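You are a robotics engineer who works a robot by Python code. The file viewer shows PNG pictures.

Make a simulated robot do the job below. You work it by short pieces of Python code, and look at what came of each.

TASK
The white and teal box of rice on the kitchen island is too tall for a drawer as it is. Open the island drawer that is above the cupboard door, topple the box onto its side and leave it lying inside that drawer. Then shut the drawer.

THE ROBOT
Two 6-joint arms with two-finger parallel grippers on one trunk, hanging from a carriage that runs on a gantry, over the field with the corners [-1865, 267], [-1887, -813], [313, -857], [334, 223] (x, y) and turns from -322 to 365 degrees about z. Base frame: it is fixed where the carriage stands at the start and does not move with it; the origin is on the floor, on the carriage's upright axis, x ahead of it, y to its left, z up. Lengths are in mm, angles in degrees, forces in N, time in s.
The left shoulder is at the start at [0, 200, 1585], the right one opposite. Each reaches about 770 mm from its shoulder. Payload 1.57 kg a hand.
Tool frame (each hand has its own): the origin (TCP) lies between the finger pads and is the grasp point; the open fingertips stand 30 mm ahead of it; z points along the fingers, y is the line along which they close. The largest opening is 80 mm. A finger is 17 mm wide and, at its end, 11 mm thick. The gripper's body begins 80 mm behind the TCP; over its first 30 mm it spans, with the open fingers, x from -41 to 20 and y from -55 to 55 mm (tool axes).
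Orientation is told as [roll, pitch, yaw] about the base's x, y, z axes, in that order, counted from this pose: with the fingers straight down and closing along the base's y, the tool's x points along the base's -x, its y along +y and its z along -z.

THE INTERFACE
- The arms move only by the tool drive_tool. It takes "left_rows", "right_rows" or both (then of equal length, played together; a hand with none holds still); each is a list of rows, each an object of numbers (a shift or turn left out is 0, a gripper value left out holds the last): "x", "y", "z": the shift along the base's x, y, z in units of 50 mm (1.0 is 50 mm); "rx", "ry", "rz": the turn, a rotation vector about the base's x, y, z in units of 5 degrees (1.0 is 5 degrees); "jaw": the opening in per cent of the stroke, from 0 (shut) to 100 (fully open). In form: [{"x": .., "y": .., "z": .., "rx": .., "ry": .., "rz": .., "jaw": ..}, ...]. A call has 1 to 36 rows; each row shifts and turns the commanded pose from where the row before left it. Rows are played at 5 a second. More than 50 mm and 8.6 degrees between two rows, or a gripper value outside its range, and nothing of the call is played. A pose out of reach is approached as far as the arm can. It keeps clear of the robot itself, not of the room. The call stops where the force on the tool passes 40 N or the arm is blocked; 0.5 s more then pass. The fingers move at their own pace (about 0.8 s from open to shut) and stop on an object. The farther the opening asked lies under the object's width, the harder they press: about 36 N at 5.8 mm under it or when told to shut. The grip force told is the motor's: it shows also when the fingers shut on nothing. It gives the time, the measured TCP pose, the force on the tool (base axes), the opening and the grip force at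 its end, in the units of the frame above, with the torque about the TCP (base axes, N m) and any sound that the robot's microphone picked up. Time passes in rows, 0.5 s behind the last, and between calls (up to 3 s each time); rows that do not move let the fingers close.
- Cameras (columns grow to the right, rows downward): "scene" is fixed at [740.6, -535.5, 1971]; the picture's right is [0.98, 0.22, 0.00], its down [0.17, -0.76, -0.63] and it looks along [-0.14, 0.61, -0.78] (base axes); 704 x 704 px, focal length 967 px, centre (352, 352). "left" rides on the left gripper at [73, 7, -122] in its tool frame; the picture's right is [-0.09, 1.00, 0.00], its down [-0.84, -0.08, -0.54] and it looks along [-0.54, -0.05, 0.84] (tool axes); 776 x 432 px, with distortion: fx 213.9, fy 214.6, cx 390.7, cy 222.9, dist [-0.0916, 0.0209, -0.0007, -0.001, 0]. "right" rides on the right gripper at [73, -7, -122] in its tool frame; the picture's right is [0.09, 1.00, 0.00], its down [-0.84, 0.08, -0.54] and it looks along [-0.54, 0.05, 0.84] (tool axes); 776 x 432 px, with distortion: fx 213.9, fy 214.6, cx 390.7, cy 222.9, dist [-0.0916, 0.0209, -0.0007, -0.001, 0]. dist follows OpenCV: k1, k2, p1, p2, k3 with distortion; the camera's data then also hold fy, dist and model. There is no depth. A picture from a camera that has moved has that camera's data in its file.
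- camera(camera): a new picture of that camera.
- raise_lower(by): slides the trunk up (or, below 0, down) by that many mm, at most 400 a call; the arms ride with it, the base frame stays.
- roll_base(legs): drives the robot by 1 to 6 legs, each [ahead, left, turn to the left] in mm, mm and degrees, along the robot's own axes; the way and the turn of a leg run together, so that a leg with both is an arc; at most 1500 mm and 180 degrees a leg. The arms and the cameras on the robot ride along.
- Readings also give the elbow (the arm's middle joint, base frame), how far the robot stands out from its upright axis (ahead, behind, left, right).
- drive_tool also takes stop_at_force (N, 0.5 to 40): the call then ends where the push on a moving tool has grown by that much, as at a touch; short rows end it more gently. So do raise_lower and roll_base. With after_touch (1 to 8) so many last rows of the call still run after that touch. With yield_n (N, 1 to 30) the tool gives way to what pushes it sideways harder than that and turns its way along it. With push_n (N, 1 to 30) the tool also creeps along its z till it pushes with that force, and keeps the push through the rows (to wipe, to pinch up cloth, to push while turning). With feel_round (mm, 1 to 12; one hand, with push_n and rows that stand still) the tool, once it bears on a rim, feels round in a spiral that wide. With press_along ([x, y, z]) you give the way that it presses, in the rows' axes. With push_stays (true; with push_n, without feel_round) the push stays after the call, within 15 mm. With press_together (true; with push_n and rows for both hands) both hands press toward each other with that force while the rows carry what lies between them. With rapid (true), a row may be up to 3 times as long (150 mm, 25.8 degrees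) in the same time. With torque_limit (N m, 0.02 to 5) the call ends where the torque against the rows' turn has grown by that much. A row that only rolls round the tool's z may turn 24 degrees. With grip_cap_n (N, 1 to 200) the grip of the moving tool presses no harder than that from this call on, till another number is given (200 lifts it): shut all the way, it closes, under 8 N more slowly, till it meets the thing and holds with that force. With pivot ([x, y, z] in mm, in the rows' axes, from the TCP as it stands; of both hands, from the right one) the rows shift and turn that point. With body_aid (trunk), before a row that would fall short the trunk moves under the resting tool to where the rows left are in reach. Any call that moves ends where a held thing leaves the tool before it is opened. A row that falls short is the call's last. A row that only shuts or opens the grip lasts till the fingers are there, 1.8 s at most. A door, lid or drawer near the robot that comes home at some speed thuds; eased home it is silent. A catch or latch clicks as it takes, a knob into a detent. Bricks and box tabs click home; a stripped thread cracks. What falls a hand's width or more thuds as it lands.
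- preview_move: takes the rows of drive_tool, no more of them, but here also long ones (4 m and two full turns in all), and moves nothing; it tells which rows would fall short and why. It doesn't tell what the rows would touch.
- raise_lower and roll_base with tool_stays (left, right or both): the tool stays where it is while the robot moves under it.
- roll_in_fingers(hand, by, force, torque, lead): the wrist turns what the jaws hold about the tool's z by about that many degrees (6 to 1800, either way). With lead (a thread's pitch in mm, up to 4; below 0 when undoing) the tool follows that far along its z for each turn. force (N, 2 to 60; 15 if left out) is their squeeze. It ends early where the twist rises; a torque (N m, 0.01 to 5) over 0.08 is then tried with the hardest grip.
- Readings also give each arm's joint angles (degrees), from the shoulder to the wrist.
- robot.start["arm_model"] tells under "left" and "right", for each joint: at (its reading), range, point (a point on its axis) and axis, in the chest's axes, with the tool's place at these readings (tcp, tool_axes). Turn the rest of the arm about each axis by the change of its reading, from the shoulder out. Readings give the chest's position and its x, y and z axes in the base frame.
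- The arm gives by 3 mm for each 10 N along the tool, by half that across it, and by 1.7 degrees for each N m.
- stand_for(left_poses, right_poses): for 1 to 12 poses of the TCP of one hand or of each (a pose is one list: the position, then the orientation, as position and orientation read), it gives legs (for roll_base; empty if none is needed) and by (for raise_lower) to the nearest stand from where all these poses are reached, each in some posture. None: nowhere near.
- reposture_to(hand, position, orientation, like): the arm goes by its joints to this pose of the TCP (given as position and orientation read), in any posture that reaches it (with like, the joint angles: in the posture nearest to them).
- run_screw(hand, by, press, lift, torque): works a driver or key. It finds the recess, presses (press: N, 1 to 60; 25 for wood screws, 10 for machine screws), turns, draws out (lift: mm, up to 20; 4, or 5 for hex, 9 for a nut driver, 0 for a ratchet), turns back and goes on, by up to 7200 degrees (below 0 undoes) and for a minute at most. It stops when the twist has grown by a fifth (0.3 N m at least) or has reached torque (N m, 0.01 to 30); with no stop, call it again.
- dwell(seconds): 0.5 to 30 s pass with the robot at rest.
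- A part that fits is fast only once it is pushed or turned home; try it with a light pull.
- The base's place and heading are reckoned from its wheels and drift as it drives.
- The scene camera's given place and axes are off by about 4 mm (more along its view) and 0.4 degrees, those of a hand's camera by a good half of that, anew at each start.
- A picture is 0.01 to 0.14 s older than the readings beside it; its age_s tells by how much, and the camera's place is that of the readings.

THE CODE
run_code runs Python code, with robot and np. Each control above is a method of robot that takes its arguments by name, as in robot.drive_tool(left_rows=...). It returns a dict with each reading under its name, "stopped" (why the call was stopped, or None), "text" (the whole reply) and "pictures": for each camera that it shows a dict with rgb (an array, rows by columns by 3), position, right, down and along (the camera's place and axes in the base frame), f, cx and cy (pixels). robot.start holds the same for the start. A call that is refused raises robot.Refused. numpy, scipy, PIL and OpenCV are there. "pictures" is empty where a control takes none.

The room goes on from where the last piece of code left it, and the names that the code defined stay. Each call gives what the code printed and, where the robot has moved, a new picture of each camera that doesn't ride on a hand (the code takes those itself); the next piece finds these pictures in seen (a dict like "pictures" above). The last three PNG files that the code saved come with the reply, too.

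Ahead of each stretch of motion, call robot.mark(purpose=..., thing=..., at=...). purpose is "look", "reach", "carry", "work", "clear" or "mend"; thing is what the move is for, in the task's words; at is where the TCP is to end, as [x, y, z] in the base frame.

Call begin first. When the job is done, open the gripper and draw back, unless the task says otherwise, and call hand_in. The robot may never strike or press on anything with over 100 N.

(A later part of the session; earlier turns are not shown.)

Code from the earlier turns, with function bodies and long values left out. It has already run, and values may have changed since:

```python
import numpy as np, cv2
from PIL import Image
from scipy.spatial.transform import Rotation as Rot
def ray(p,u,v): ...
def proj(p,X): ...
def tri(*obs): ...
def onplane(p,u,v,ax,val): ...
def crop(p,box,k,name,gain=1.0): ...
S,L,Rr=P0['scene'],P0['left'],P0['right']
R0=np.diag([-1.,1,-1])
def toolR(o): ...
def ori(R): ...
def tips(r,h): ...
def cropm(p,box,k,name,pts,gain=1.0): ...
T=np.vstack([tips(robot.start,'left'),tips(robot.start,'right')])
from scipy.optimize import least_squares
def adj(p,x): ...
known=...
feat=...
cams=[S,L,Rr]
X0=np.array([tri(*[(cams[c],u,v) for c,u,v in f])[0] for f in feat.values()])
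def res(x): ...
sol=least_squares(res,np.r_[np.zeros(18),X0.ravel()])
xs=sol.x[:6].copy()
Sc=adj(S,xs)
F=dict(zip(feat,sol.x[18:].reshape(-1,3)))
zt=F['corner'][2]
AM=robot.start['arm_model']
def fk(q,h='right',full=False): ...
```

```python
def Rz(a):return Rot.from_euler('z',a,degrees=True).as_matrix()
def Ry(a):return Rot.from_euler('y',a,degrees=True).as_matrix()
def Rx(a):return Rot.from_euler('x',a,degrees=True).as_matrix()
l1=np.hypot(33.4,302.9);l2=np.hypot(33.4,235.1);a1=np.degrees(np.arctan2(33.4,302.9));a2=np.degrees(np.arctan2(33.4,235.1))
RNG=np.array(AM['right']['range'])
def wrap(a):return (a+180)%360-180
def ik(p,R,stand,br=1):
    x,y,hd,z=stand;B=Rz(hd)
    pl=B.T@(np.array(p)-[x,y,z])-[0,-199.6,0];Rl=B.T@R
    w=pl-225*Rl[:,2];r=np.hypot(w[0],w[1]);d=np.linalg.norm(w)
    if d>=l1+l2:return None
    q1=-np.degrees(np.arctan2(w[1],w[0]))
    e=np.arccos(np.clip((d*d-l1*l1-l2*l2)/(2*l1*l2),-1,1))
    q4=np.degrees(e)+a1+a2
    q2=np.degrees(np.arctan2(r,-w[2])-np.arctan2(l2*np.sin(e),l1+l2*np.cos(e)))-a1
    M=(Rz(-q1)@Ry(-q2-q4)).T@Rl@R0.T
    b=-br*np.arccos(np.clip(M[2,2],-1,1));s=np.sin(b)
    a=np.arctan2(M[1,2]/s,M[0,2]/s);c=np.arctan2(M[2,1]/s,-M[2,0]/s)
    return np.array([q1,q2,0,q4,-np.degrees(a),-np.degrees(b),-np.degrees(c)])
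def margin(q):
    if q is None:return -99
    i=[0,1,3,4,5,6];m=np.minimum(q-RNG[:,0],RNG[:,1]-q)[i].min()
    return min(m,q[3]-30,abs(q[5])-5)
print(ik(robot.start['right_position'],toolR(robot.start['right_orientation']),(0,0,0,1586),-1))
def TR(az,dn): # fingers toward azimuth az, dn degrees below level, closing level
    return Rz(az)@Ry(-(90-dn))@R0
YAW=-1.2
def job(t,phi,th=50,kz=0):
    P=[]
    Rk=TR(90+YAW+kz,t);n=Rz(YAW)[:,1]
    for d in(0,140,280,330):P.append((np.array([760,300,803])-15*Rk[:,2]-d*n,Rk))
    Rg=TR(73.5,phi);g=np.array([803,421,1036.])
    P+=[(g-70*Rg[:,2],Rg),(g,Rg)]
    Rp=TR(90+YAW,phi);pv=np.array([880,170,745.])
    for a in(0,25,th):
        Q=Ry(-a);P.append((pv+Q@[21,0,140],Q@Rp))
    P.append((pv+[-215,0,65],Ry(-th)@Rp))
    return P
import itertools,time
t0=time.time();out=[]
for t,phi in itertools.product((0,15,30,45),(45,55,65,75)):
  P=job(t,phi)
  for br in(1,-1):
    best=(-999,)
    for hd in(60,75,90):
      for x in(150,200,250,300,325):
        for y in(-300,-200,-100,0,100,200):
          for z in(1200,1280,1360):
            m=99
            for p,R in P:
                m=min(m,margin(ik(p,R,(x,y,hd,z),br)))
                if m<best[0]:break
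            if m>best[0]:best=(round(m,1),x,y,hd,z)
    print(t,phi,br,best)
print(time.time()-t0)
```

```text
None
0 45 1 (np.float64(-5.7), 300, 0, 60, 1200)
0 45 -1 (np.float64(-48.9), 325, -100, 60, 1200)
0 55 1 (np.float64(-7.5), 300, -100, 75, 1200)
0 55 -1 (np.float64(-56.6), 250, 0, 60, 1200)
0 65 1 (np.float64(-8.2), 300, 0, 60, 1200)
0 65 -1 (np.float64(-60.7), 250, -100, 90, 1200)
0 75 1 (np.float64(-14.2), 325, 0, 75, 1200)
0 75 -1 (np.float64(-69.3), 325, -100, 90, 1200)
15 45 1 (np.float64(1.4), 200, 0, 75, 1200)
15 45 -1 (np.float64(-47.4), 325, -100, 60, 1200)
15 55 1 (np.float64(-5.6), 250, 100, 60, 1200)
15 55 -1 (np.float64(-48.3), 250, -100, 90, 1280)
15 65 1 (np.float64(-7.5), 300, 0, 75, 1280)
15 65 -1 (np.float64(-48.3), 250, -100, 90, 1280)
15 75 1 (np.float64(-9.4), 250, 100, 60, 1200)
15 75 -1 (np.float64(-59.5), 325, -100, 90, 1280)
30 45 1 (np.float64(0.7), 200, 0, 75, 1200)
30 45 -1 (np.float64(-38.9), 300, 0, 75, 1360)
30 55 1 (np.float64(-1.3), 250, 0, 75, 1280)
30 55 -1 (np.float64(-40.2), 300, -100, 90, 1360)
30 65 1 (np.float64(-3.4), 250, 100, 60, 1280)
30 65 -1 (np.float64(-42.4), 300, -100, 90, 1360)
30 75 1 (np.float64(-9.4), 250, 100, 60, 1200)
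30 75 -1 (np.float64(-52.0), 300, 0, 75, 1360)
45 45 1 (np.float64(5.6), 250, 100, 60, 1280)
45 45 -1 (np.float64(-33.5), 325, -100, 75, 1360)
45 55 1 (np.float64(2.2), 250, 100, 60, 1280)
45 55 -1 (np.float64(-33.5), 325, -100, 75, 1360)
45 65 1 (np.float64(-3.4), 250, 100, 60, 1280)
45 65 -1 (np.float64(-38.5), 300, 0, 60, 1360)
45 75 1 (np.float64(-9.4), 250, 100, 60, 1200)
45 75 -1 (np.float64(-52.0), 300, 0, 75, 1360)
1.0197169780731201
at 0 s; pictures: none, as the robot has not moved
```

```python
from scipy.optimize import differential_evolution
def job2(t,phi,pvx=850,pvy=190,th=42,flip=0,py=0):
    K=[];G=[];Pp=[]
    Rk=TR(90+YAW,t);n=Rz(YAW)[:,1]
    for d in(0,150,300):K.append((np.array([762,297,803])-15*Rk[:,2]-d*n,Rk))
    K.append((K[-1][0]-35*Rk[:,2],Rk))
    Fl=Rz(180*flip)
    Rg=TR(73.5,phi)@Fl;g=np.array([803,421,1036.])
    G+=[(g-80*Rg[:,2],Rg),(g,Rg),(g+[0,-100,30],Rg)]
    Rp=TR(90,phi)@Fl;pv=np.array([pvx,pvy,745.]);Y=Rz(YAW+py)
    G.append((pv+[21,0,320],Y@Rp))
    for a in(0,20,th):
        Q=Y@Ry(-a);Pp.append((pv+Q@[21,0,140],Q@Rp))
    Pp.append((pv+Y@[-170,0,62],Y@Ry(-th)@Rp))
    return K,G,Pp
def evalst(v,t,phi,br,show=False,hd=65):
    x,y,zk,zg,zp=v;m=99
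    for PP,z in zip(job2(t,phi),(zk,zg,zp)):
        for p,R in PP:
            q=ik(p,R,(x,y,hd,z),br)
            if q is None:
                w=p-225*R[:,2]-(np.array([x,y,z])+Rz(hd)@[0,-199.6,0]);m=min(m,-20-(np.linalg.norm(w)-542)/3);continue
            m=min(m,margin(q))
            if show:print(p.round(),q.round(),round(margin(q),1),(Rz(hd)@fk(q,full=True)[2][3]+[x,y,z]).round())
    return -m
for phi in(55,65):
    r=differential_evolution(evalst,[(100,325),(-200,215),(1200,1500),(1200,1630),(1200,1600)],args=(50,phi,1),seed=1,maxiter=40,popsize=10,polish=False)
    print(phi,r.x.round(),-r.fun);evalst(r.x,50,phi,1,True)
```

```text
55 [ 198.  150. 1286. 1453. 1211.] 8.617037172058872
[762. 287. 814.] [  53.   24.    0.   66. -141.   82.  100.] 23.3 [ 529.   96. 1022.]
[759. 137. 814.] [  76.   23.    0.   67. -140.   96.   83.] 18.6 [ 525.   37. 1020.]
[756. -13. 814.] [  96.   37.    0.   41. -146.   99.   60.] 11.2 [ 560.  -43. 1066.]
[755. -35. 841.] [  98.   39.    0.   45. -146.  105.   61.] 8.7 [ 559.  -53. 1071.]
[ 790.  377. 1102.] [  38.   33.    0.   82. -155.   90.  139.] 8.7 [ 550.  151. 1216.]
[ 803.  421. 1036.] [  34.   38.    0.   56. -155.   69.  134.] 8.6 [ 563.  176. 1237.]
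[ 803.  321. 1066.] [  46.   29.    0.   80. -152.   87.  130.] 11.9 [ 546.  122. 1205.]
[ 871.  190. 1065.] [  66.   50.    0.   39. -145.   89.   90.] 8.9 [ 634.   63. 1286.]
[871. 190. 885.] [  66.   50.    0.   55. -144.  102.   99.] 13.4 [ 632.   63. 1042.]
[822. 191. 884.] [  65.   26.    0.   98. -145.  101.   99.] 14.1 [542.  64. 954.]
[772. 192. 863.] [  65.    3.    0.  118. -145.   80.   84.] 18.8 [426.  65. 910.]
[680. 194. 807.] [  64.  -18.    0.  123. -143.   68.   76.] 21.0 [319.  65. 913.]
65 [ 196.  215. 1227. 1476. 1228.] 2.434770047685589
[762. 287. 814.] [  63.   22.    0.   82. -139.   99.  102.] 15.7 [523. 135. 959.]
[759. 137. 814.] [  85.   27.    0.   75. -139.  111.   83.] 3.9 [533.  74. 971.]
[756. -13. 814.] [ 102.   46.    0.   39. -147.  108.   58.] 4.6 [ 569.  -17. 1041.]
[755. -35. 841.] [ 105.   50.    0.   38. -147.  112.   57.] 2.4 [ 572.  -31. 1057.]
[ 793.  389. 1109.] [  42.   34.    0.   81. -161.   98.  135.] 3.2 [ 558.  208. 1243.]
[ 803.  421. 1036.] [  38.   37.    0.   57. -162.   78.  132.] 2.4 [ 564.  224. 1255.]
[ 803.  321. 1066.] [  51.   29.    0.   79. -159.   94.  125.] 5.4 [ 549.  173. 1229.]
[ 871.  190. 1065.] [  69.   53.    0.   33. -155.   87.   86.] 2.9 [ 638.  111. 1320.]
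[871. 190. 885.] [  69.   51.    0.   53. -154.  104.   93.] 9.8 [ 633.  112. 1065.]
[822. 191. 884.] [  70.   26.    0.   99. -153.  105.   93.] 10.5 [538. 116. 970.]
[772. 192. 863.] [  72.    1.    0.  119. -151.   81.   81.] 13.0 [415. 126. 925.]
[680. 194. 807.] [  75.  -19.    0.  124. -147.   70.   70.] 16.9 [309. 142. 931.]
at 0 s; pictures: none, as the robot has not moved
```

```python
ST=(205,140,60)
for PP,z in zip(job2(50,55,pvy=210),(1270,1440,1270)):
    for p,R in PP:
        q=ik(p,R,ST+(z,),1)
        print(p.round(),q.round(),round(margin(q),1),(Rz(ST[2])@fk(q,full=True)[2][3]+[ST[0],ST[1],z]).round())
Rk=TR(90+YAW,50);pk=np.array([762,297,803])-15*Rk[:,2];pre=pk-90*Rk[:,2]
qpre=ik(pre,Rk,ST+(1270,),1);print(pre,qpre)
pb,Rb=fk(qpre);pb=pb+robot.start['chest position'];print(pb,ori(Rb))
print(robot.stand_for(right_poses=[list(map(float,np.r_[pk,ori(Rk)]))])['text'])
```

```text
[762. 287. 814.] [  45.   25.    0.   68. -141.   82.  104.] 22.6 [ 531.   81. 1009.]
[759. 137. 814.] [  67.   22.    0.   73. -140.   97.   88.] 17.7 [ 521.   22. 1001.]
[756. -13. 814.] [  88.   32.    0.   55. -144.  104.   67.] 10.6 [ 546.  -49. 1032.]
[755. -35. 841.] [  90.   34.    0.   58. -143.  110.   68.] 5.0 [ 548.  -60. 1038.]
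[ 790.  377. 1102.] [  30.   36.    0.   80. -157.   89.  141.] 7.5 [ 556.  141. 1215.]
[ 803.  421. 1036.] [  27.   42.    0.   51. -156.   67.  136.] 7.6 [ 569.  167. 1239.]
[ 803.  321. 1066.] [  38.   32.    0.   79. -153.   87.  133.] 10.7 [ 551.  110. 1199.]
[ 871.  210. 1065.] [  55.   51.    0.   41. -145.   88.   96.] 11.1 [ 633.   61. 1275.]
[871. 210. 885.] [  55.   51.    0.   37. -145.   86.   94.] 7.4 [ 635.   61. 1107.]
[822. 211. 884.] [  54.   23.    0.   88. -148.   87.   96.] 16.1 [ 526.   57. 1004.]
[772. 212. 863.] [  50.    1.    0.  105. -149.   63.   84.] 15.2 [414.  46. 967.]
[680. 214. 807.] [  45.  -16.    0.  108. -148.   48.   80.] 16.4 [326.  26. 970.]
[760.58653956 229.52210325 883.43466653] [  53.28180808   23.2750012     0.           87.17499456 -139.62391143
  100.64241387  109.21558467]
[ 355.13492537 -436.11555287 1199.74849677] [-4.69166377e-03 -4.00001665e+01  2.88074969e+01]
legs: [[334.3, 219.9, 0.0], [0.0, 0.0, 15.0]]
by: -400.0
at 0 s; pictures: scene
```

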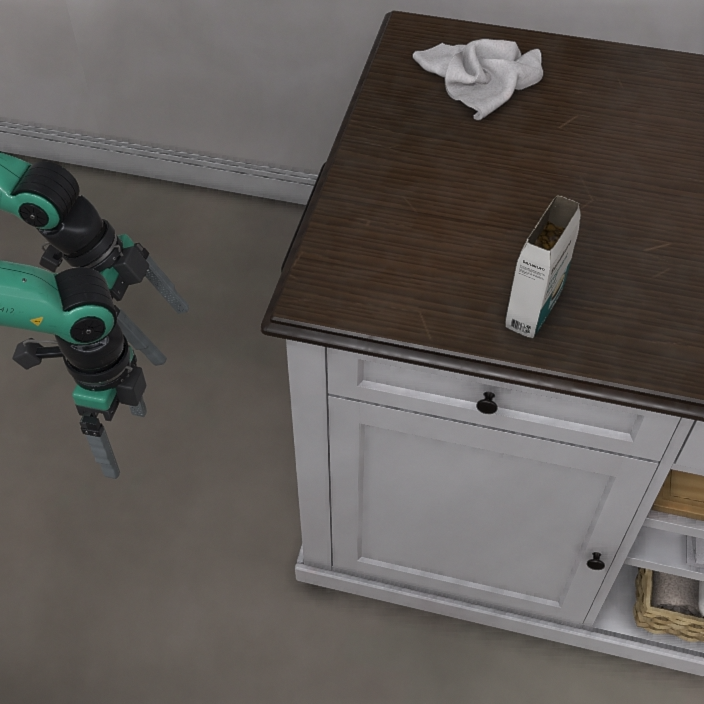

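```python
fl=lambda v:[float(x) for x in v]
def brief(r):
    print('stopped:',r['stopped'],'t',r.get('clock'))
    for k in('right_position','right_orientation','right_contact_force','right_wrist_torque','right_width','right_grasp_force','right_joint angles','right_elbow','robot x, y, heading','chest position'):print(' ',k,r.get(k))
robot.mark(purpose='reach',thing='knob of the island drawer above the cupboard door',at=fl(pk))
r=robot.reposture_to(hand='right',position=fl(pb),orientation=fl(ori(Rb)),like=fl(qpre))
print(r['text'])
if r['stopped'] is None and r['right_joint angles'][5]>50:
    x0,y0,h0=r['robot x, y, heading'];th=ST[2]-h0
    d=Rz(-h0-th/2)@np.array([ST[0]-x0,ST[1]-y0,0])/np.sinc(th/360)
    r=robot.roll_base(legs=[[float(d[0]),float(d[1]),float(th)]])
    print(r['text'])
    P1=robot.camera(camera='right')['pictures']['right']
    Image.fromarray(P1['rgb']).resize((1552,864),Image.LANCZOS).save('right.png')
```

```text
clock: 3.9
left_position: [321.0, 198.3, 999.2]
left_orientation: [0.0, -28.6, 0.0]
left_contact_force: [0.0, 0.3, -0.4]
left_wrist_torque: [0.01, -0.01, -0.02]
left_width: 80.4
left_grasp_force: 0.0
left_joint angles: [0.0, -8.0, 0.0, 85.5, 0.0, -48.8, 0.0]
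left_elbow: [-5.5, 199.6, 1278.6]
right_position: [355.7, -436.4, 1199.8]
right_orientation: [0.0, -40.0, 28.9]
right_contact_force: [-0.4, 0.8, 0.0]
right_wrist_torque: [-0.01, 0.03, -0.02]
right_width: 79.7
right_grasp_force: 0.0
right_joint angles: [53.3, 23.2, 0.0, 87.6, -139.6, 100.9, 109.4]
right_elbow: [87.7, -322.4, 1319.3]
trunk travel left (down, up): [-585.0, 51.0]
robot x, y, heading: [3.4, -1.9, -0.1]
stands out: [402.0, 94.0, 263.0, 562.0]
chest position: [-0.2, 0.4, 1586.3]
chest axes: [[1.0, 0.0, 0.0], [0.0, 1.0, 0.0], [0.0, 0.0, 1.0]]
clock: 7.1
left_position: [187.3, 521.7, 999.4]
left_orientation: [-0.1, -28.6, 60.5]
left_contact_force: [-0.3, 0.5, 0.4]
left_wrist_torque: [-0.01, 0.01, -0.01]
left_width: 80.4
left_grasp_force: 0.0
left_joint angles: [0.0, -8.0, 0.0, 85.5, 0.0, -48.8, 0.0]
left_elbow: [23.6, 236.5, 1282.0]
right_position: [757.5, 239.0, 1200.1]
right_orientation: [-0.2, -39.9, 89.5]
right_contact_force: [-0.7, -0.1, 0.3]
right_wrist_torque: [0.0, 0.03, -0.01]
right_width: 79.7
right_grasp_force: 0.1
right_joint angles: [53.3, 23.2, 0.0, 87.6, -139.6, 100.9, 109.3]
right_elbow: [529.2, 64.4, 1318.4]
trunk travel left (down, up): [-585.0, 51.0]
robot x, y, heading: [198.6, 144.2, 60.8]
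stands out: [402.0, 94.0, 263.0, 562.0]
chest position: [203.9, 143.6, 1585.3]
chest axes: [[0.4912, 0.8711, -0.0001], [-0.8711, 0.4912, 0.0001], [0.0001, 0.0, 1.0]]
at 7 s; pictures: scene, right.png
```

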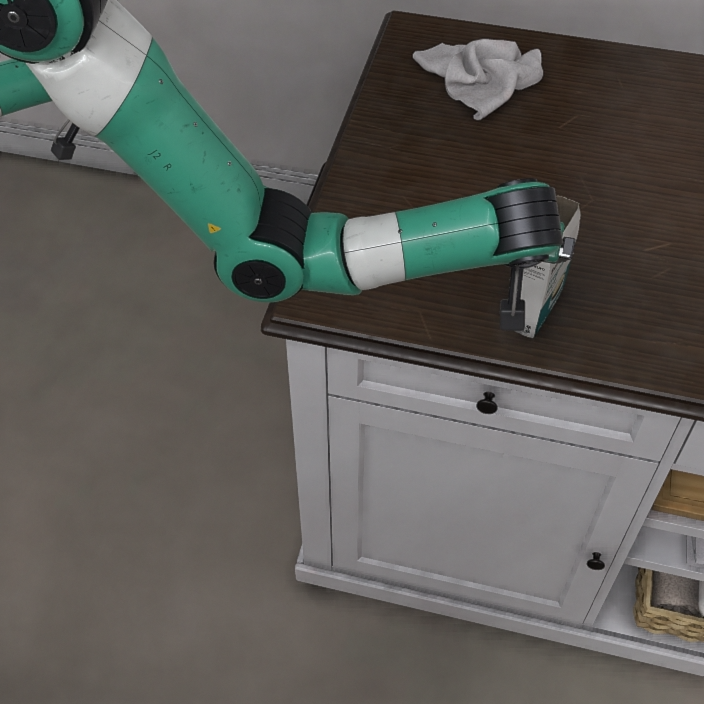

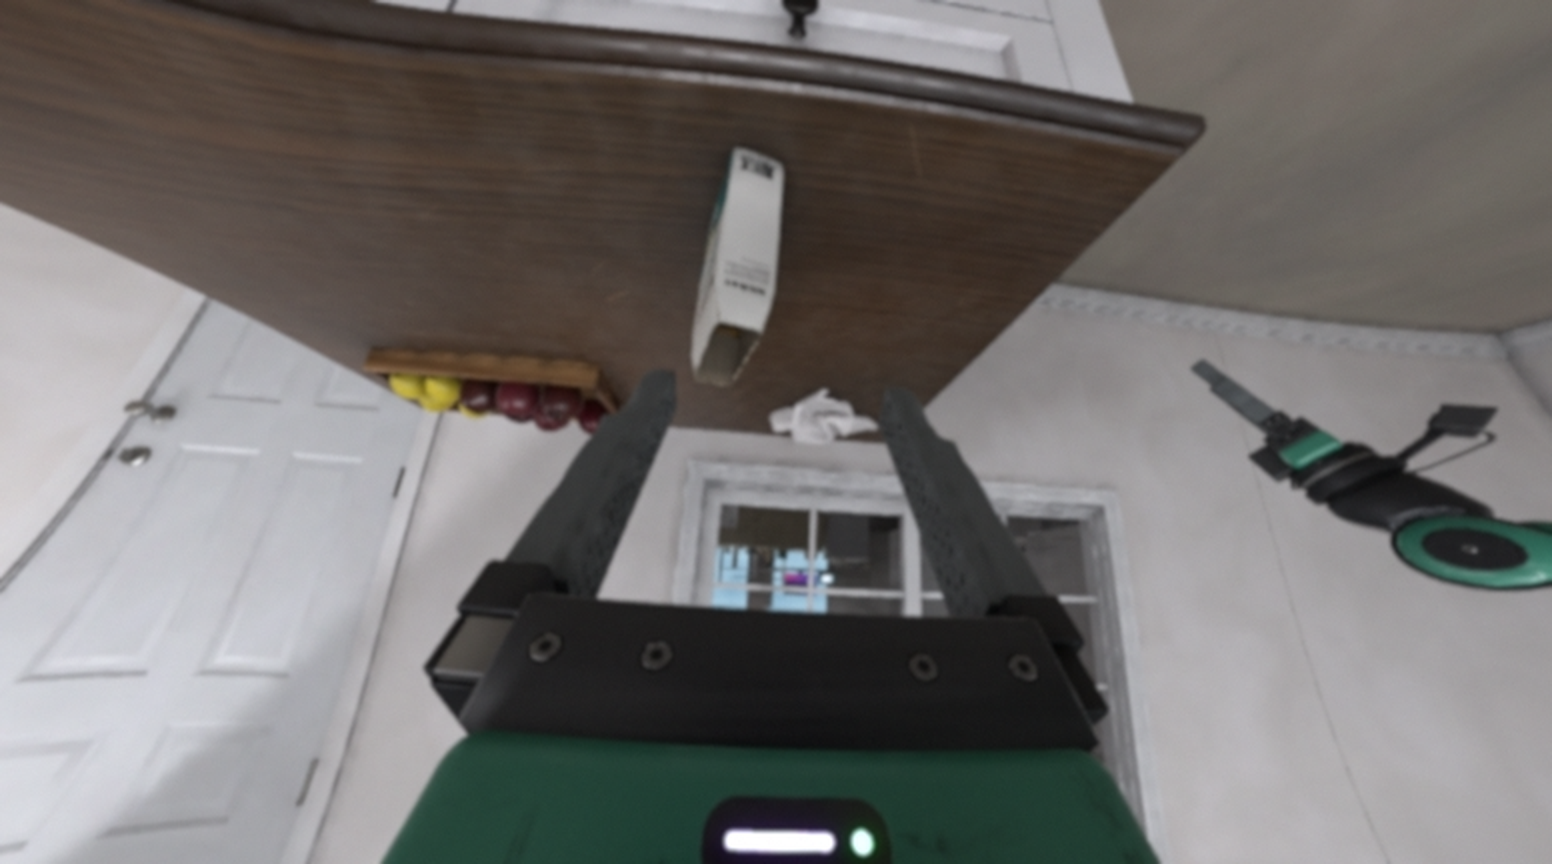

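```python
print(proj(P1,[F['kbase'],F['corner'],F['bbl'],F['bbr']])*2)
crop(P1,(325,60,415,205),7,'a.png',1.3)
PL1=robot.camera(camera='left')['pictures']['left']
Image.fromarray(PL1['rgb']).resize((1552,864),Image.LANCZOS).save('left.png')
print('edge',[onplane(P1,u/2,v/2,2,878) for u,v in[(600,29),(800,49),(1000,79),(1190,114)]])
print('kbase',tri((Sc,488.8,395),(L,440.5,230.5),(P1,797/2,32/2)))
print('corner',tri((Sc,272.5,316.5),(L,482.5,185.5),(P1,1183/2,151/2)))
```

```text
[[ 802.73422454   19.51635935]
 [1186.52199027  150.1890882 ]
 [ 784.89014562  155.87142043]
 [ 737.03282303  137.58367416]]
edge [array([908.4, 298.4, 878. ]), array([761.2, 299.7, 878. ]), array([606.6, 301.3, 878. ]), array([443.2, 303.9, 878. ])]
kbase (array([762.5, 320.6, 802.5]), [3.1, 3.3, 5.9])
corner (array([435.4, 320.5, 895.4]), [1.0, 0.5, 0.9])
at 7 s; pictures: a.png, left.png
```

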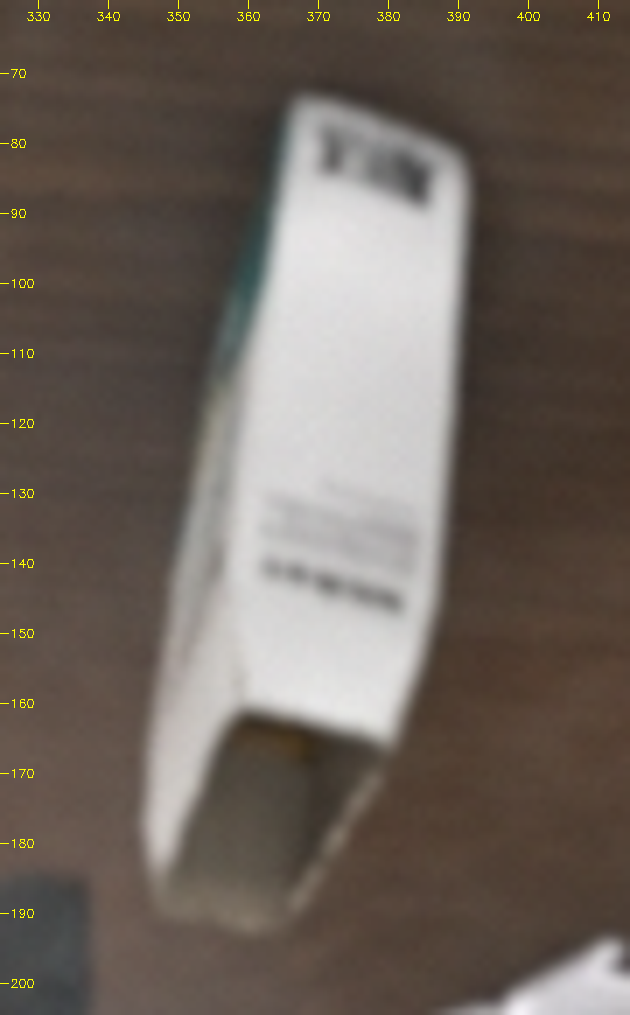

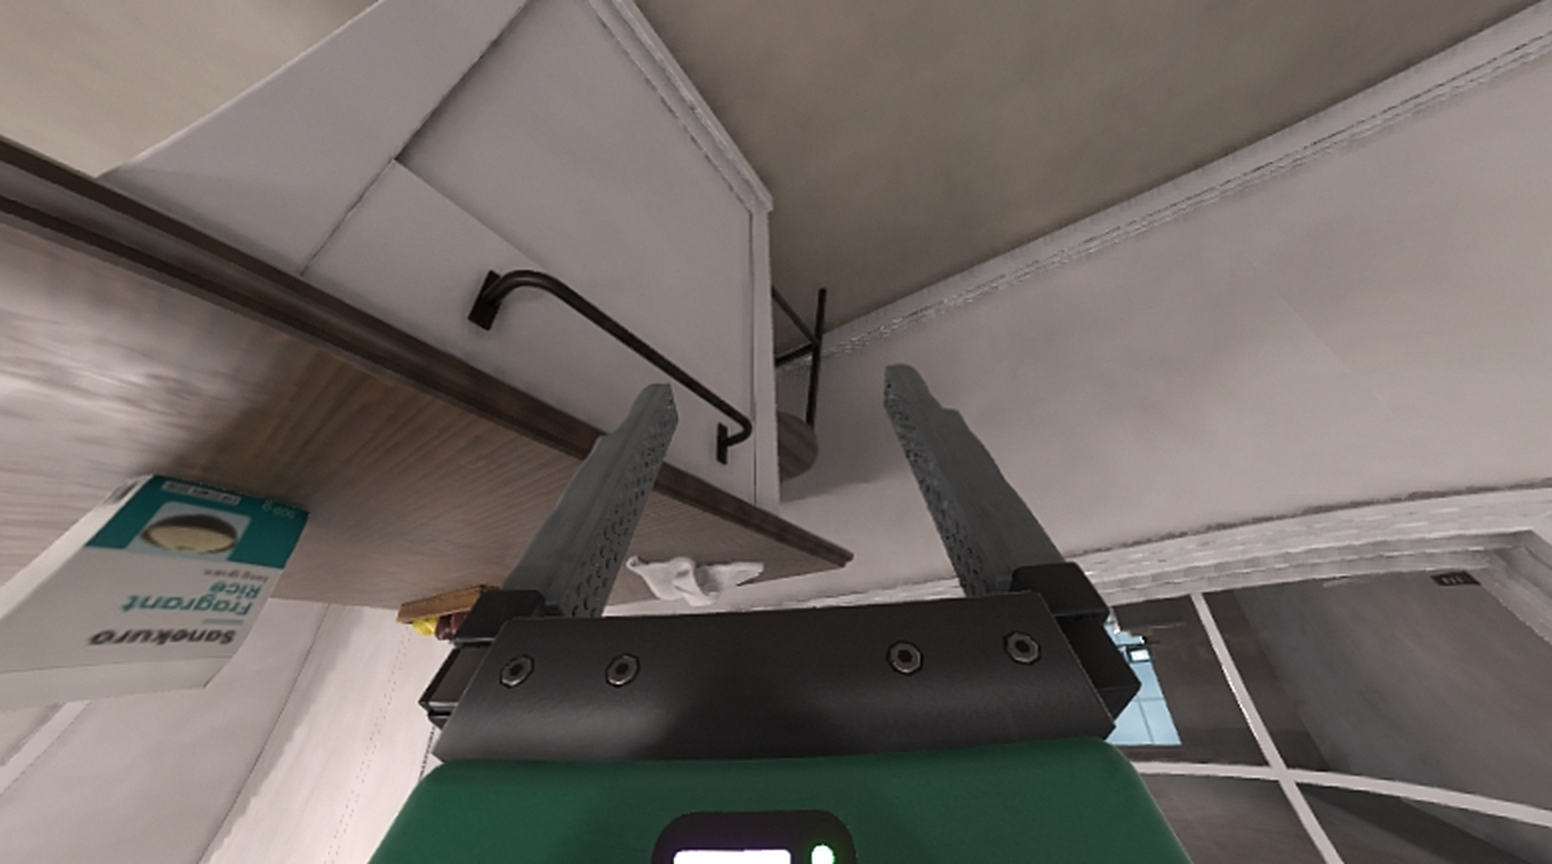

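```python
for nm,a,b in[('nl',(527,241.5),(380.5,166.5)),('nr',(550,250.5),(358.5,160.5)),('fr',(578.5,203),(346.5,190)),('fl',(556.5,194.5),(365,193.5)),('bl',(505.5,326.5),(391.5,81.5)),('br',(533.3,337.8),(367,72.8))]:
    print(nm,tri((Sc,)+a,(P1,)+b))
print('far bottom',onplane(PL1,309/2,511/2,2,896),'near',onplane(PL1,153/2,475/2,2,896),'far top',tri((Sc,556.5,194.5),(P1,365,193.5),(PL1,205/2,687/2)))
r=robot.raise_lower(by=-310)
brief(r)
P2=robot.camera(camera='right')['pictures']['right']
Image.fromarray(P2['rgb']).resize((1552,864),Image.LANCZOS).save('right.png')
```

```text
nl (array([ 772.1,  353.8, 1090.8]), [0.4, 0.4])
nr (array([ 801.5,  345.8, 1089.4]), [0.3, 0.3])
fr (array([ 830.3,  443.4, 1086.7]), [0.1, 0.1])
fl (array([ 799.9,  455.8, 1084.8]), [0.9, 0.9])
bl (array([769. , 479.5, 772.9]), [0.3, 0.3])
br (array([810.7, 378.1, 881. ]), [3.1, 3.1])
far bottom [812.8 472.9 896. ] near [785.6 366.5 896. ] far top (array([ 801. ,  468.3, 1074.5]), [0.9, 4.3, 3.6])
stopped: None t 11.4
  right_position [757.6, 239.0, 890.6]
  right_orientation [-0.3, -39.9, 89.6]
  right_contact_force [-0.8, -0.2, 0.1]
  right_wrist_torque [-0.01, -0.01, -0.01]
  right_width 79.7
  right_grasp_force 0.2
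  right_joint angles [53.2, 23.2, 0.0, 87.7, -139.6, 100.9, 109.4]
  right_elbow [527.2, 66.4, 1011.9]
  robot x, y, heading [198.7, 144.4, 60.8]
  chest position [203.7, 143.9, 1275.9]
at 11 s; pictures: scene, right.png
```

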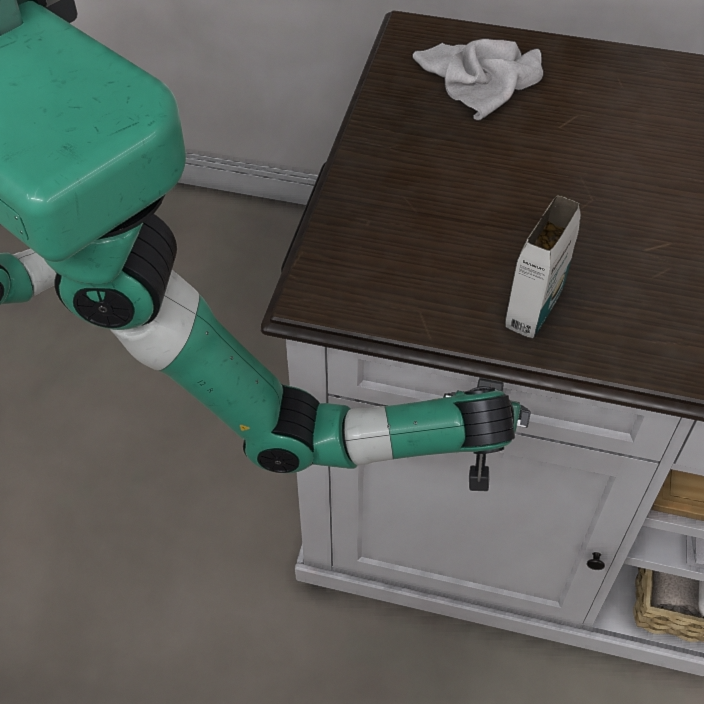

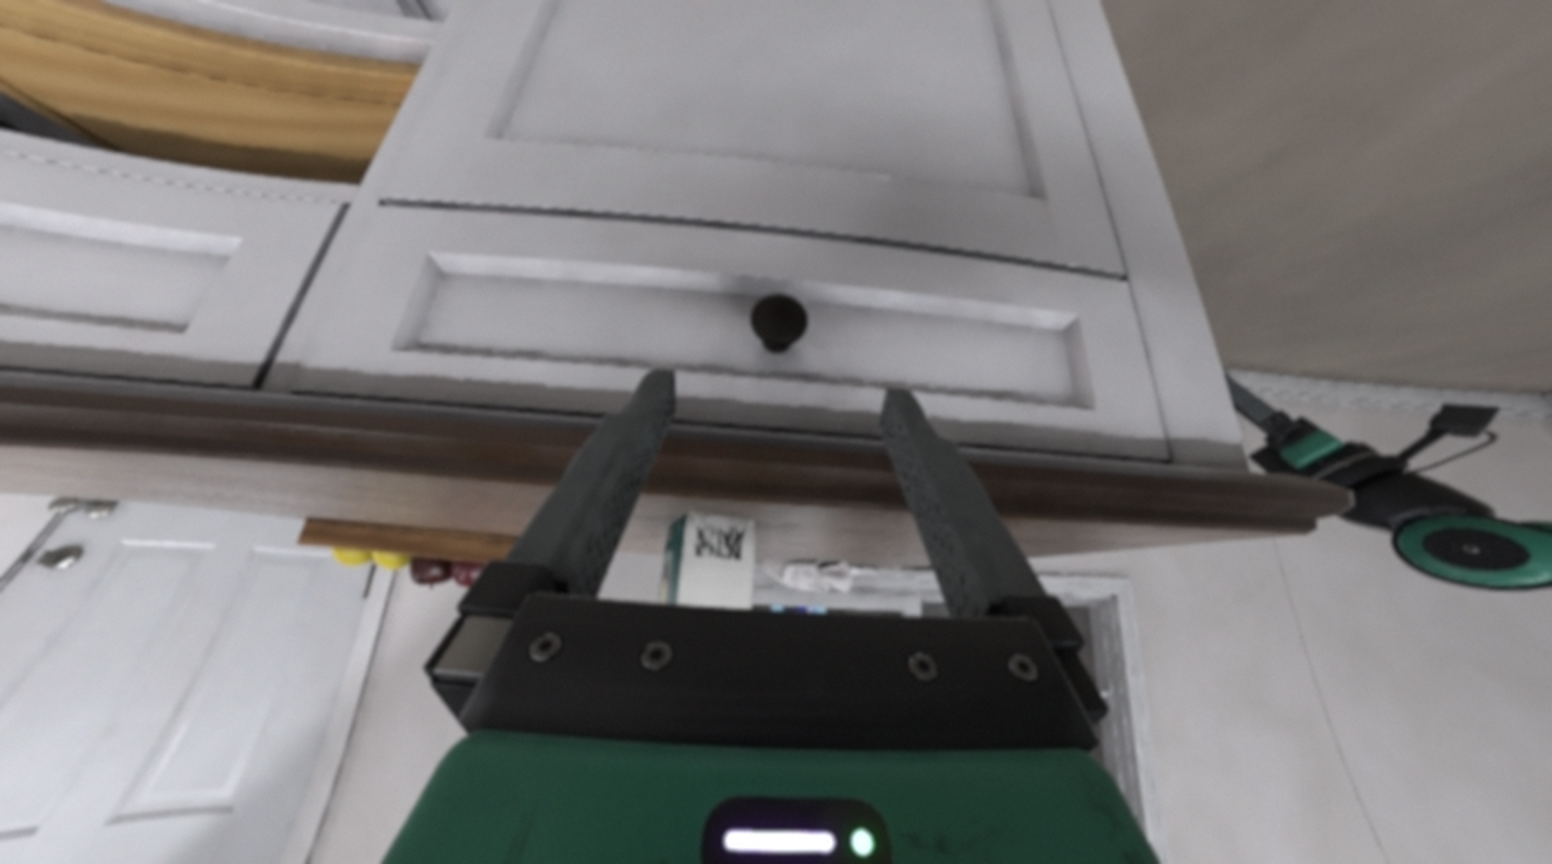

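```python
crop(P2,(360,135,420,195),12,'a.png',1.5)
print('knob',tri((Sc,486.6,405.8),(L,433.5,231.2),(P2,779.5/2-.25,320/2-.25)),tri((L,433.5,231.2),(P2,389.5,159.8)))
print('dbl',tri((Sc,327,394),(L,453.3,143),(P2,1127/2,279/2)))
print('dbr',tri((Sc,659,461.7),(P2,380/2,201/2)))
print('d top',onplane(P2,1171/2,460/2,1,324),onplane(P2,292/2,393/2,1,313))
print('kbase',tri((P1,797/2,32/2),(P2,777/2,338/2),(L,440.5,230.5)))
print('box',tri((P1,391.5,81.5),(P2,755/2,520/2)),tri((P1,367,72.8),(P2,688/2,513/2)))
print('panel corner',tri((P1,1015/2,37/2),(P2,1079/2,317/2),(Sc,356.5,385.5)),tri((P1,1015/2,37/2),(P2,1079/2,317/2)),'inner',tri((P1,1002/2,52/2),(P2,1061/2,329/2),(Sc,363,379.5)))
print('dbl hand only',tri((P1,1053/2,21/2),(P2,1127/2,279/2)))
```

```text
knob (array([759.6, 297. , 804.8]), [0.8, 1.3, 1.9]) (array([759.4, 297.4, 805. ]), [1.6, 1.6])
dbl (array([513.2, 326.2, 721.7]), [3.1, 1.5, 1.8])
dbr (array([1027.3,  316. ,  720.7]), [4.3, 4.3])
d top [516.6 324.  856.6] [1017.7  313.   862.3]
kbase (array([762.2, 321.3, 803.6]), [5.1, 2.2, 4.3])
box (array([766.1, 378.9, 900. ]), [1.4, 1.4]) (array([807.9, 366.7, 900.4]), [2.5, 2.5])
panel corner (array([559.5, 327.3, 758.2]), [1.8, 1.6, 3.0]) (array([560.5, 327.7, 760.1]), [0.5, 0.5]) inner (array([567. , 337.5, 762.7]), [2.3, 1.1, 3.0])
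dbl hand only (array([515.4, 327.9, 722.2]), [1.0, 1.0])
at 11 s; pictures: a.png
```

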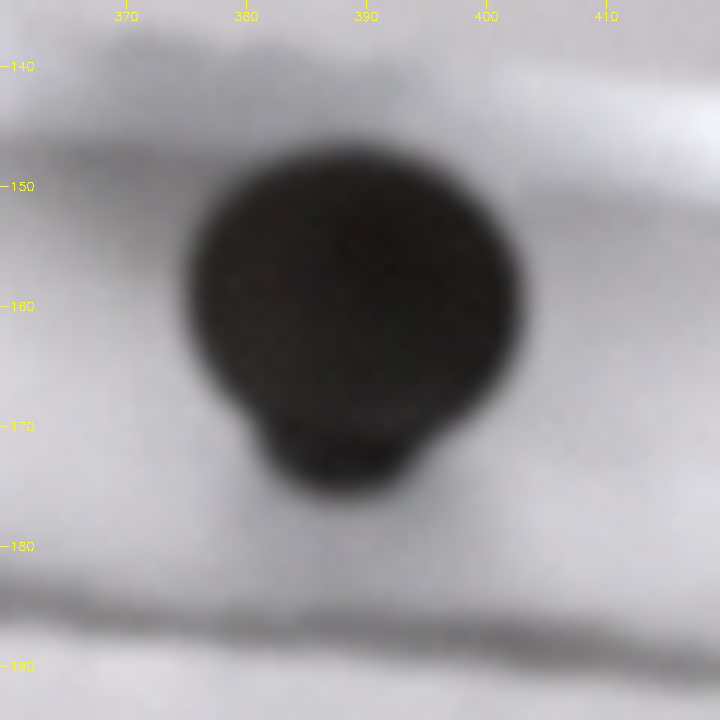

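```python
from scipy.spatial.transform import Slerp
def pose(r):return np.array(r['right_position'],float),toolR(r['right_orientation'])
def mkrows(poses,jaws=None):
    rows=[]
    for i in range(1,len(poses)):
        d=(poses[i][0]-poses[i-1][0])/50;w=np.degrees(Rot.from_matrix(poses[i][1]@poses[i-1][1].T).as_rotvec())/5
        row=dict(x=d[0],y=d[1],z=d[2],rx=w[0],ry=w[1],rz=w[2]);row={k:float(v) for k,v in row.items()}
        if jaws is not None and jaws[i-1] is not None:row['jaw']=float(jaws[i-1])
        assert np.linalg.norm(d)<=1 and np.linalg.norm(w)<=1.7,(i,d,w)
        rows.append(row)
    return rows
def ease(n):
    s=np.linspace(0,1,n+1);return .35*s+.65*(s*s*(3-2*s))
def line(a,b,n,e=True):
    sl=Slerp([0,1],Rot.from_matrix([a[1],b[1]]))
    return [(a[0]+(b[0]-a[0])*s,sl(min(s,1)).as_matrix()) for s in (ease(n) if e else np.linspace(0,1,n+1))]
def look(name='right.png',cam='right'):
    p=robot.camera(camera=cam)['pictures'][cam]
    Image.fromarray(p['rgb']).resize((1552,864),Image.LANCZOS).save(name);return p
knob=np.array([760.3,301,804]);pk=knob-16*Rk[:,2]
robot.mark(purpose='reach',thing='knob of the island drawer above the cupboard door',at=fl(pk))
rows=mkrows(line(pose(r),(pk,Rk),7),list(np.linspace(90,60,7)))+[{'jaw':0}]
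r=robot.drive_tool(right_rows=rows);brief(r)
P3=look()
```

```text
stopped: None t 13.9
  right_position [759.1, 289.1, 815.2]
  right_orientation [0.5, -40.1, 88.5]
  right_contact_force [-2.8, 0.6, 0.7]
  right_wrist_torque [0.03, -0.07, -0.06]
  right_width 31.6
  right_grasp_force 36.3
  right_joint angles [46.1, 24.7, 0.0, 66.8, -141.0, 81.4, 103.3]
  right_elbow [530.5, 81.9, 1013.1]
  robot x, y, heading [198.7, 144.4, 60.8]
  chest position [203.3, 144.1, 1275.9]
at 14 s; pictures: scene, right.png
```

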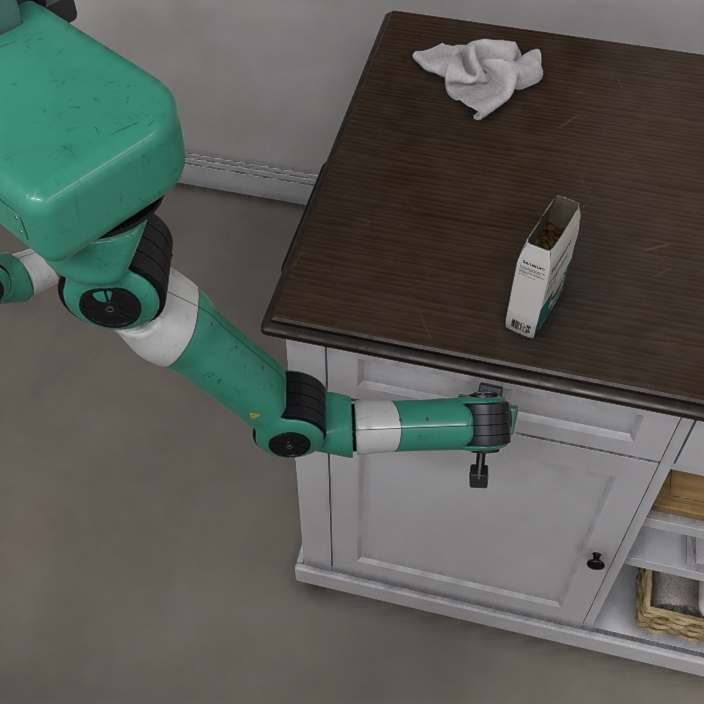

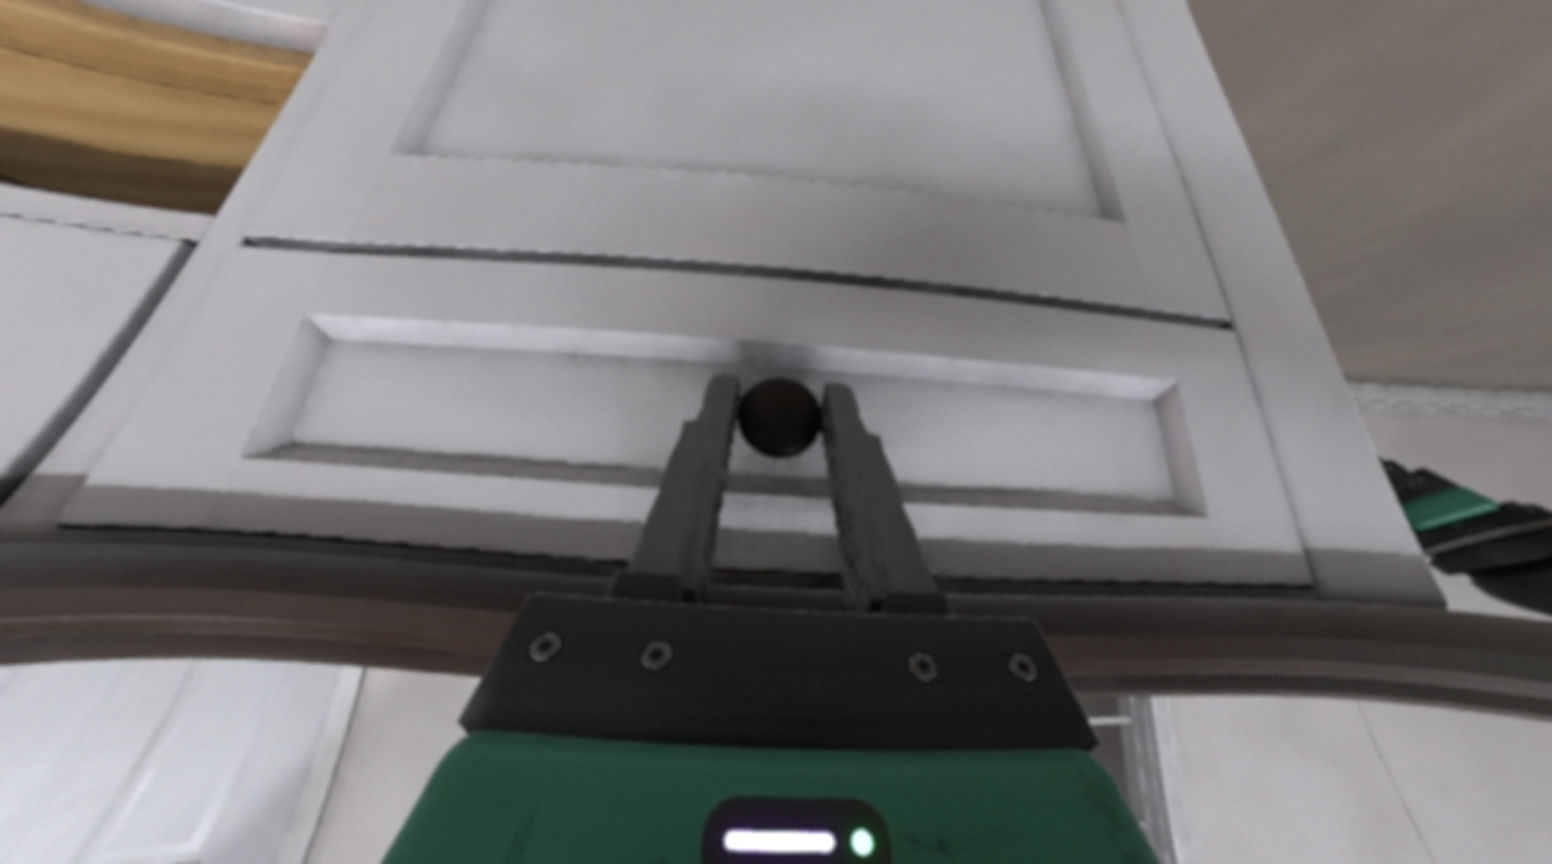

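```python
n=Rz(YAW)[:,1];u=Rz(YAW)[:,0]
pk0,Rk0=pose(r)
rows=mkrows(line((pk0,Rk0),(pk0-300*n,Rk0),20))
print(robot.preview_move(right_rows=rows)['text'])
robot.mark(purpose='work',thing='island drawer above the cupboard door (pull open)',at=fl(pk0-300*n))
r=robot.drive_tool(right_rows=mkrows(line((pk0,Rk0),(pk0-180*n,Rk0),18)));brief(r)
f=np.array(r['right_contact_force'])
if r['stopped'] is None and abs(f[0])<12 and abs(f[2])<12 and r['right_width']>25:
    p,R=pose(r)
    r=robot.drive_tool(right_rows=mkrows(line((p,R),(p-120*n,R),24,False)),stop_at_force=15);print(r['text'])
P4=look()
```

```text
every row is in reach
stopped: None t 17.9
  right_position [755.7, 111.3, 815.4]
  right_orientation [0.4, -40.3, 88.6]
  right_contact_force [-0.6, 3.5, 0.8]
  right_wrist_torque [0.15, -0.04, 0.03]
  right_width 31.6
  right_grasp_force 36.3
  right_joint angles [72.6, 23.1, 0.0, 69.3, -139.9, 99.2, 83.4]
  right_elbow [523.0, 14.4, 1008.5]
  robot x, y, heading [198.7, 144.4, 60.8]
  chest position [203.4, 144.4, 1275.9]
clock: 23.2
left_position: [186.9, 522.0, 689.2]
left_orientation: [-0.1, -28.7, 60.5]
left_contact_force: [-0.2, -0.2, -0.1]
left_wrist_torque: [0.0, -0.03, 0.03]
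left_width: 80.4
left_grasp_force: 0.1
left_joint angles: [0.0, -8.0, 0.0, 85.4, 0.0, -48.7, 0.0]
left_elbow: [25.6, 234.4, 971.5]
right_position: [752.9, -10.0, 815.0]
right_orientation: [0.7, -40.4, 88.7]
right_contact_force: [-0.8, 2.9, 0.5]
right_wrist_torque: [0.14, -0.02, 0.04]
right_width: 31.6
right_grasp_force: 36.2
right_joint angles: [88.8, 33.3, 0.0, 51.6, -143.8, 103.4, 65.7]
right_elbow: [547.5, -44.7, 1038.7]
right joints allow a turn about the tool's z of: [100.0, -230.0]
trunk travel left (down, up): [-275.0, 361.0]
robot x, y, heading: [198.7, 144.4, 60.8]
stands out: [343.0, 94.0, 263.0, 669.0]
chest position: [203.7, 144.3, 1275.9]
chest axes: [[0.4909, 0.8712, 0.0004], [-0.8712, 0.4909, 0.0002], [0.0, -0.0004, 1.0]]
at 23 s; pictures: scene, right.png
```

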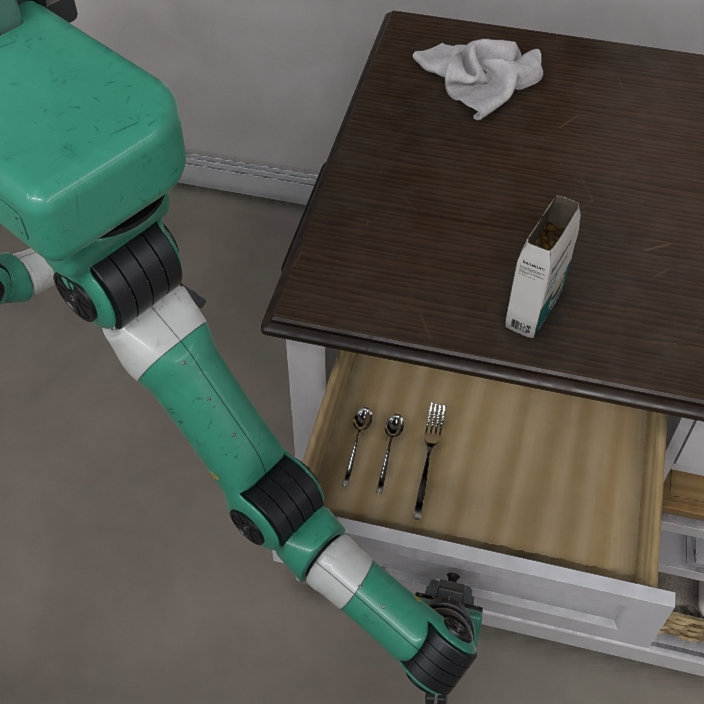

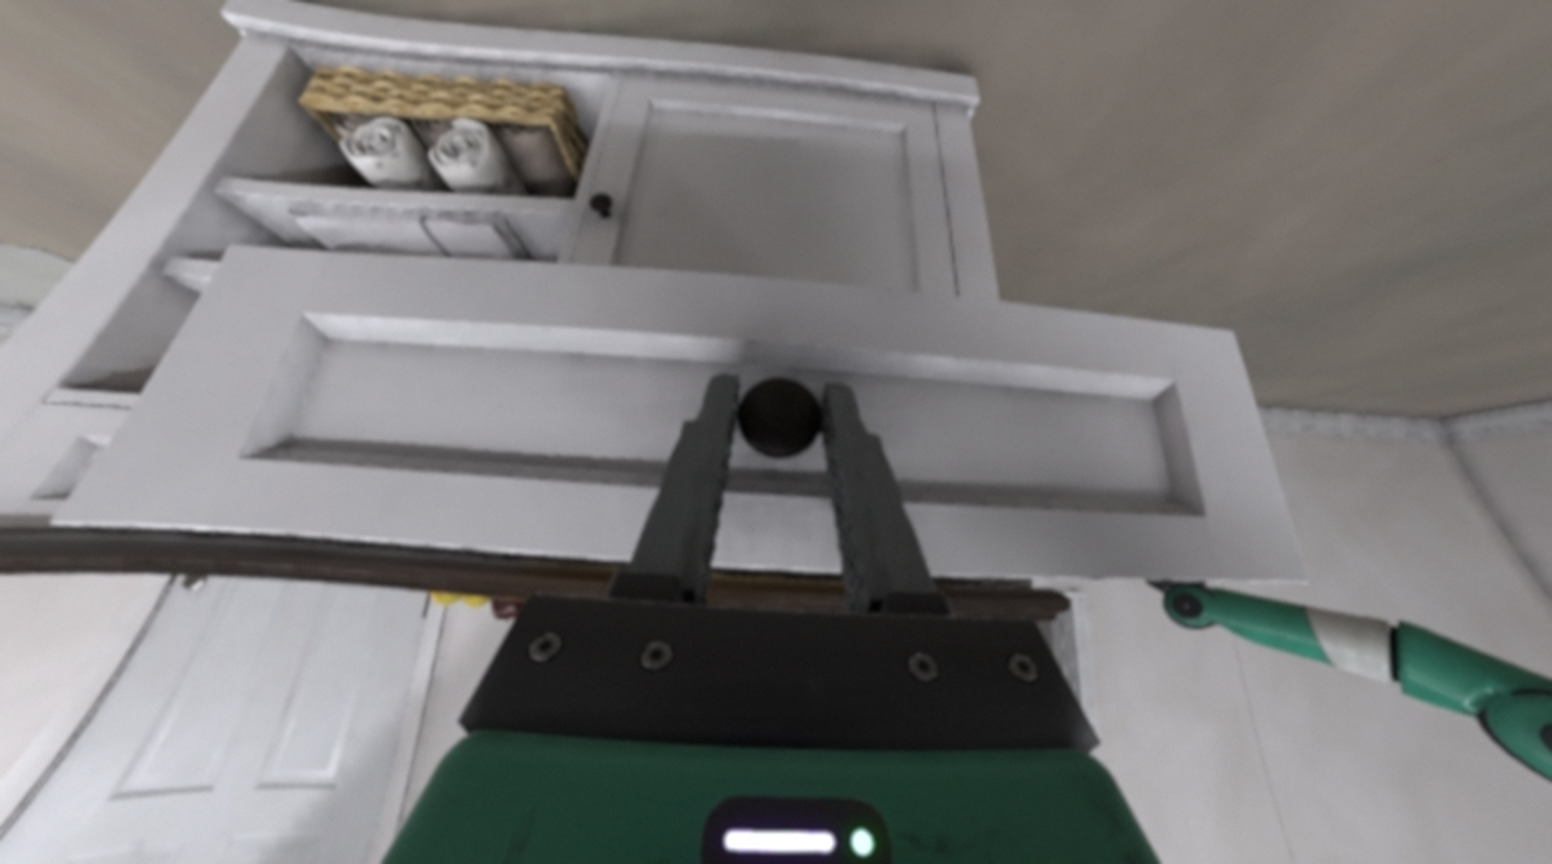

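```python
S_open=adj(seen['scene'],xs)
crop(S_open,(290,340,704,660),3,'a.png',1.3)
for z in(735,750,765):
    print(z,'fork',[onplane(S_open,u,v,2,z)[:2] for u,v in[(446,405),(440,440),(420,518)]],'right floor edge',[onplane(S_open,u,v,2,z)[:2] for u,v in[(647,415),(635,580)]])
print('front top',[onplane(S_open,u,v,2,860) for u,v in[(675,594),(674,606),(340,517),(345,531)]])
print('front top tri',tri((S_open,674,606),(P4,52/2,524/2)))
print('front bottom tri',tri((S_open,651,647),(P4,228/2,247/2)))
PL4=look('left.png','left')
```

```text
735 fork [array([699.1, 333.9]), array([700.5, 268.2]), array([694.1, 131.5])] right floor edge [array([1004.4,  382.7]), array([997.6, 102. ])]
750 fork [array([699.7, 323.3]), array([701. , 258.4]), array([694.6, 123.4])] right floor edge [array([1001.3,  371.5]), array([994.5,  94.2])]
765 fork [array([700.2, 312.7]), array([701.5, 248.6]), array([695.2, 115.2])] right floor edge [array([998.1, 360.3]), array([991.4,  86.4])]
front top [array([1020. ,   29.1,  860. ]), array([1019.1,   13.2,  860. ]), array([598.5,  42.7, 860. ]), array([609.2,  24.7, 860. ])]
front top tri (array([1018.1,   17.5,  857.9]), [3.5, 3.5])
front bottom tri (array([1021.8,   18. ,  729.1]), [4.2, 4.2])
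at 23 s; pictures: a.png, left.png
```

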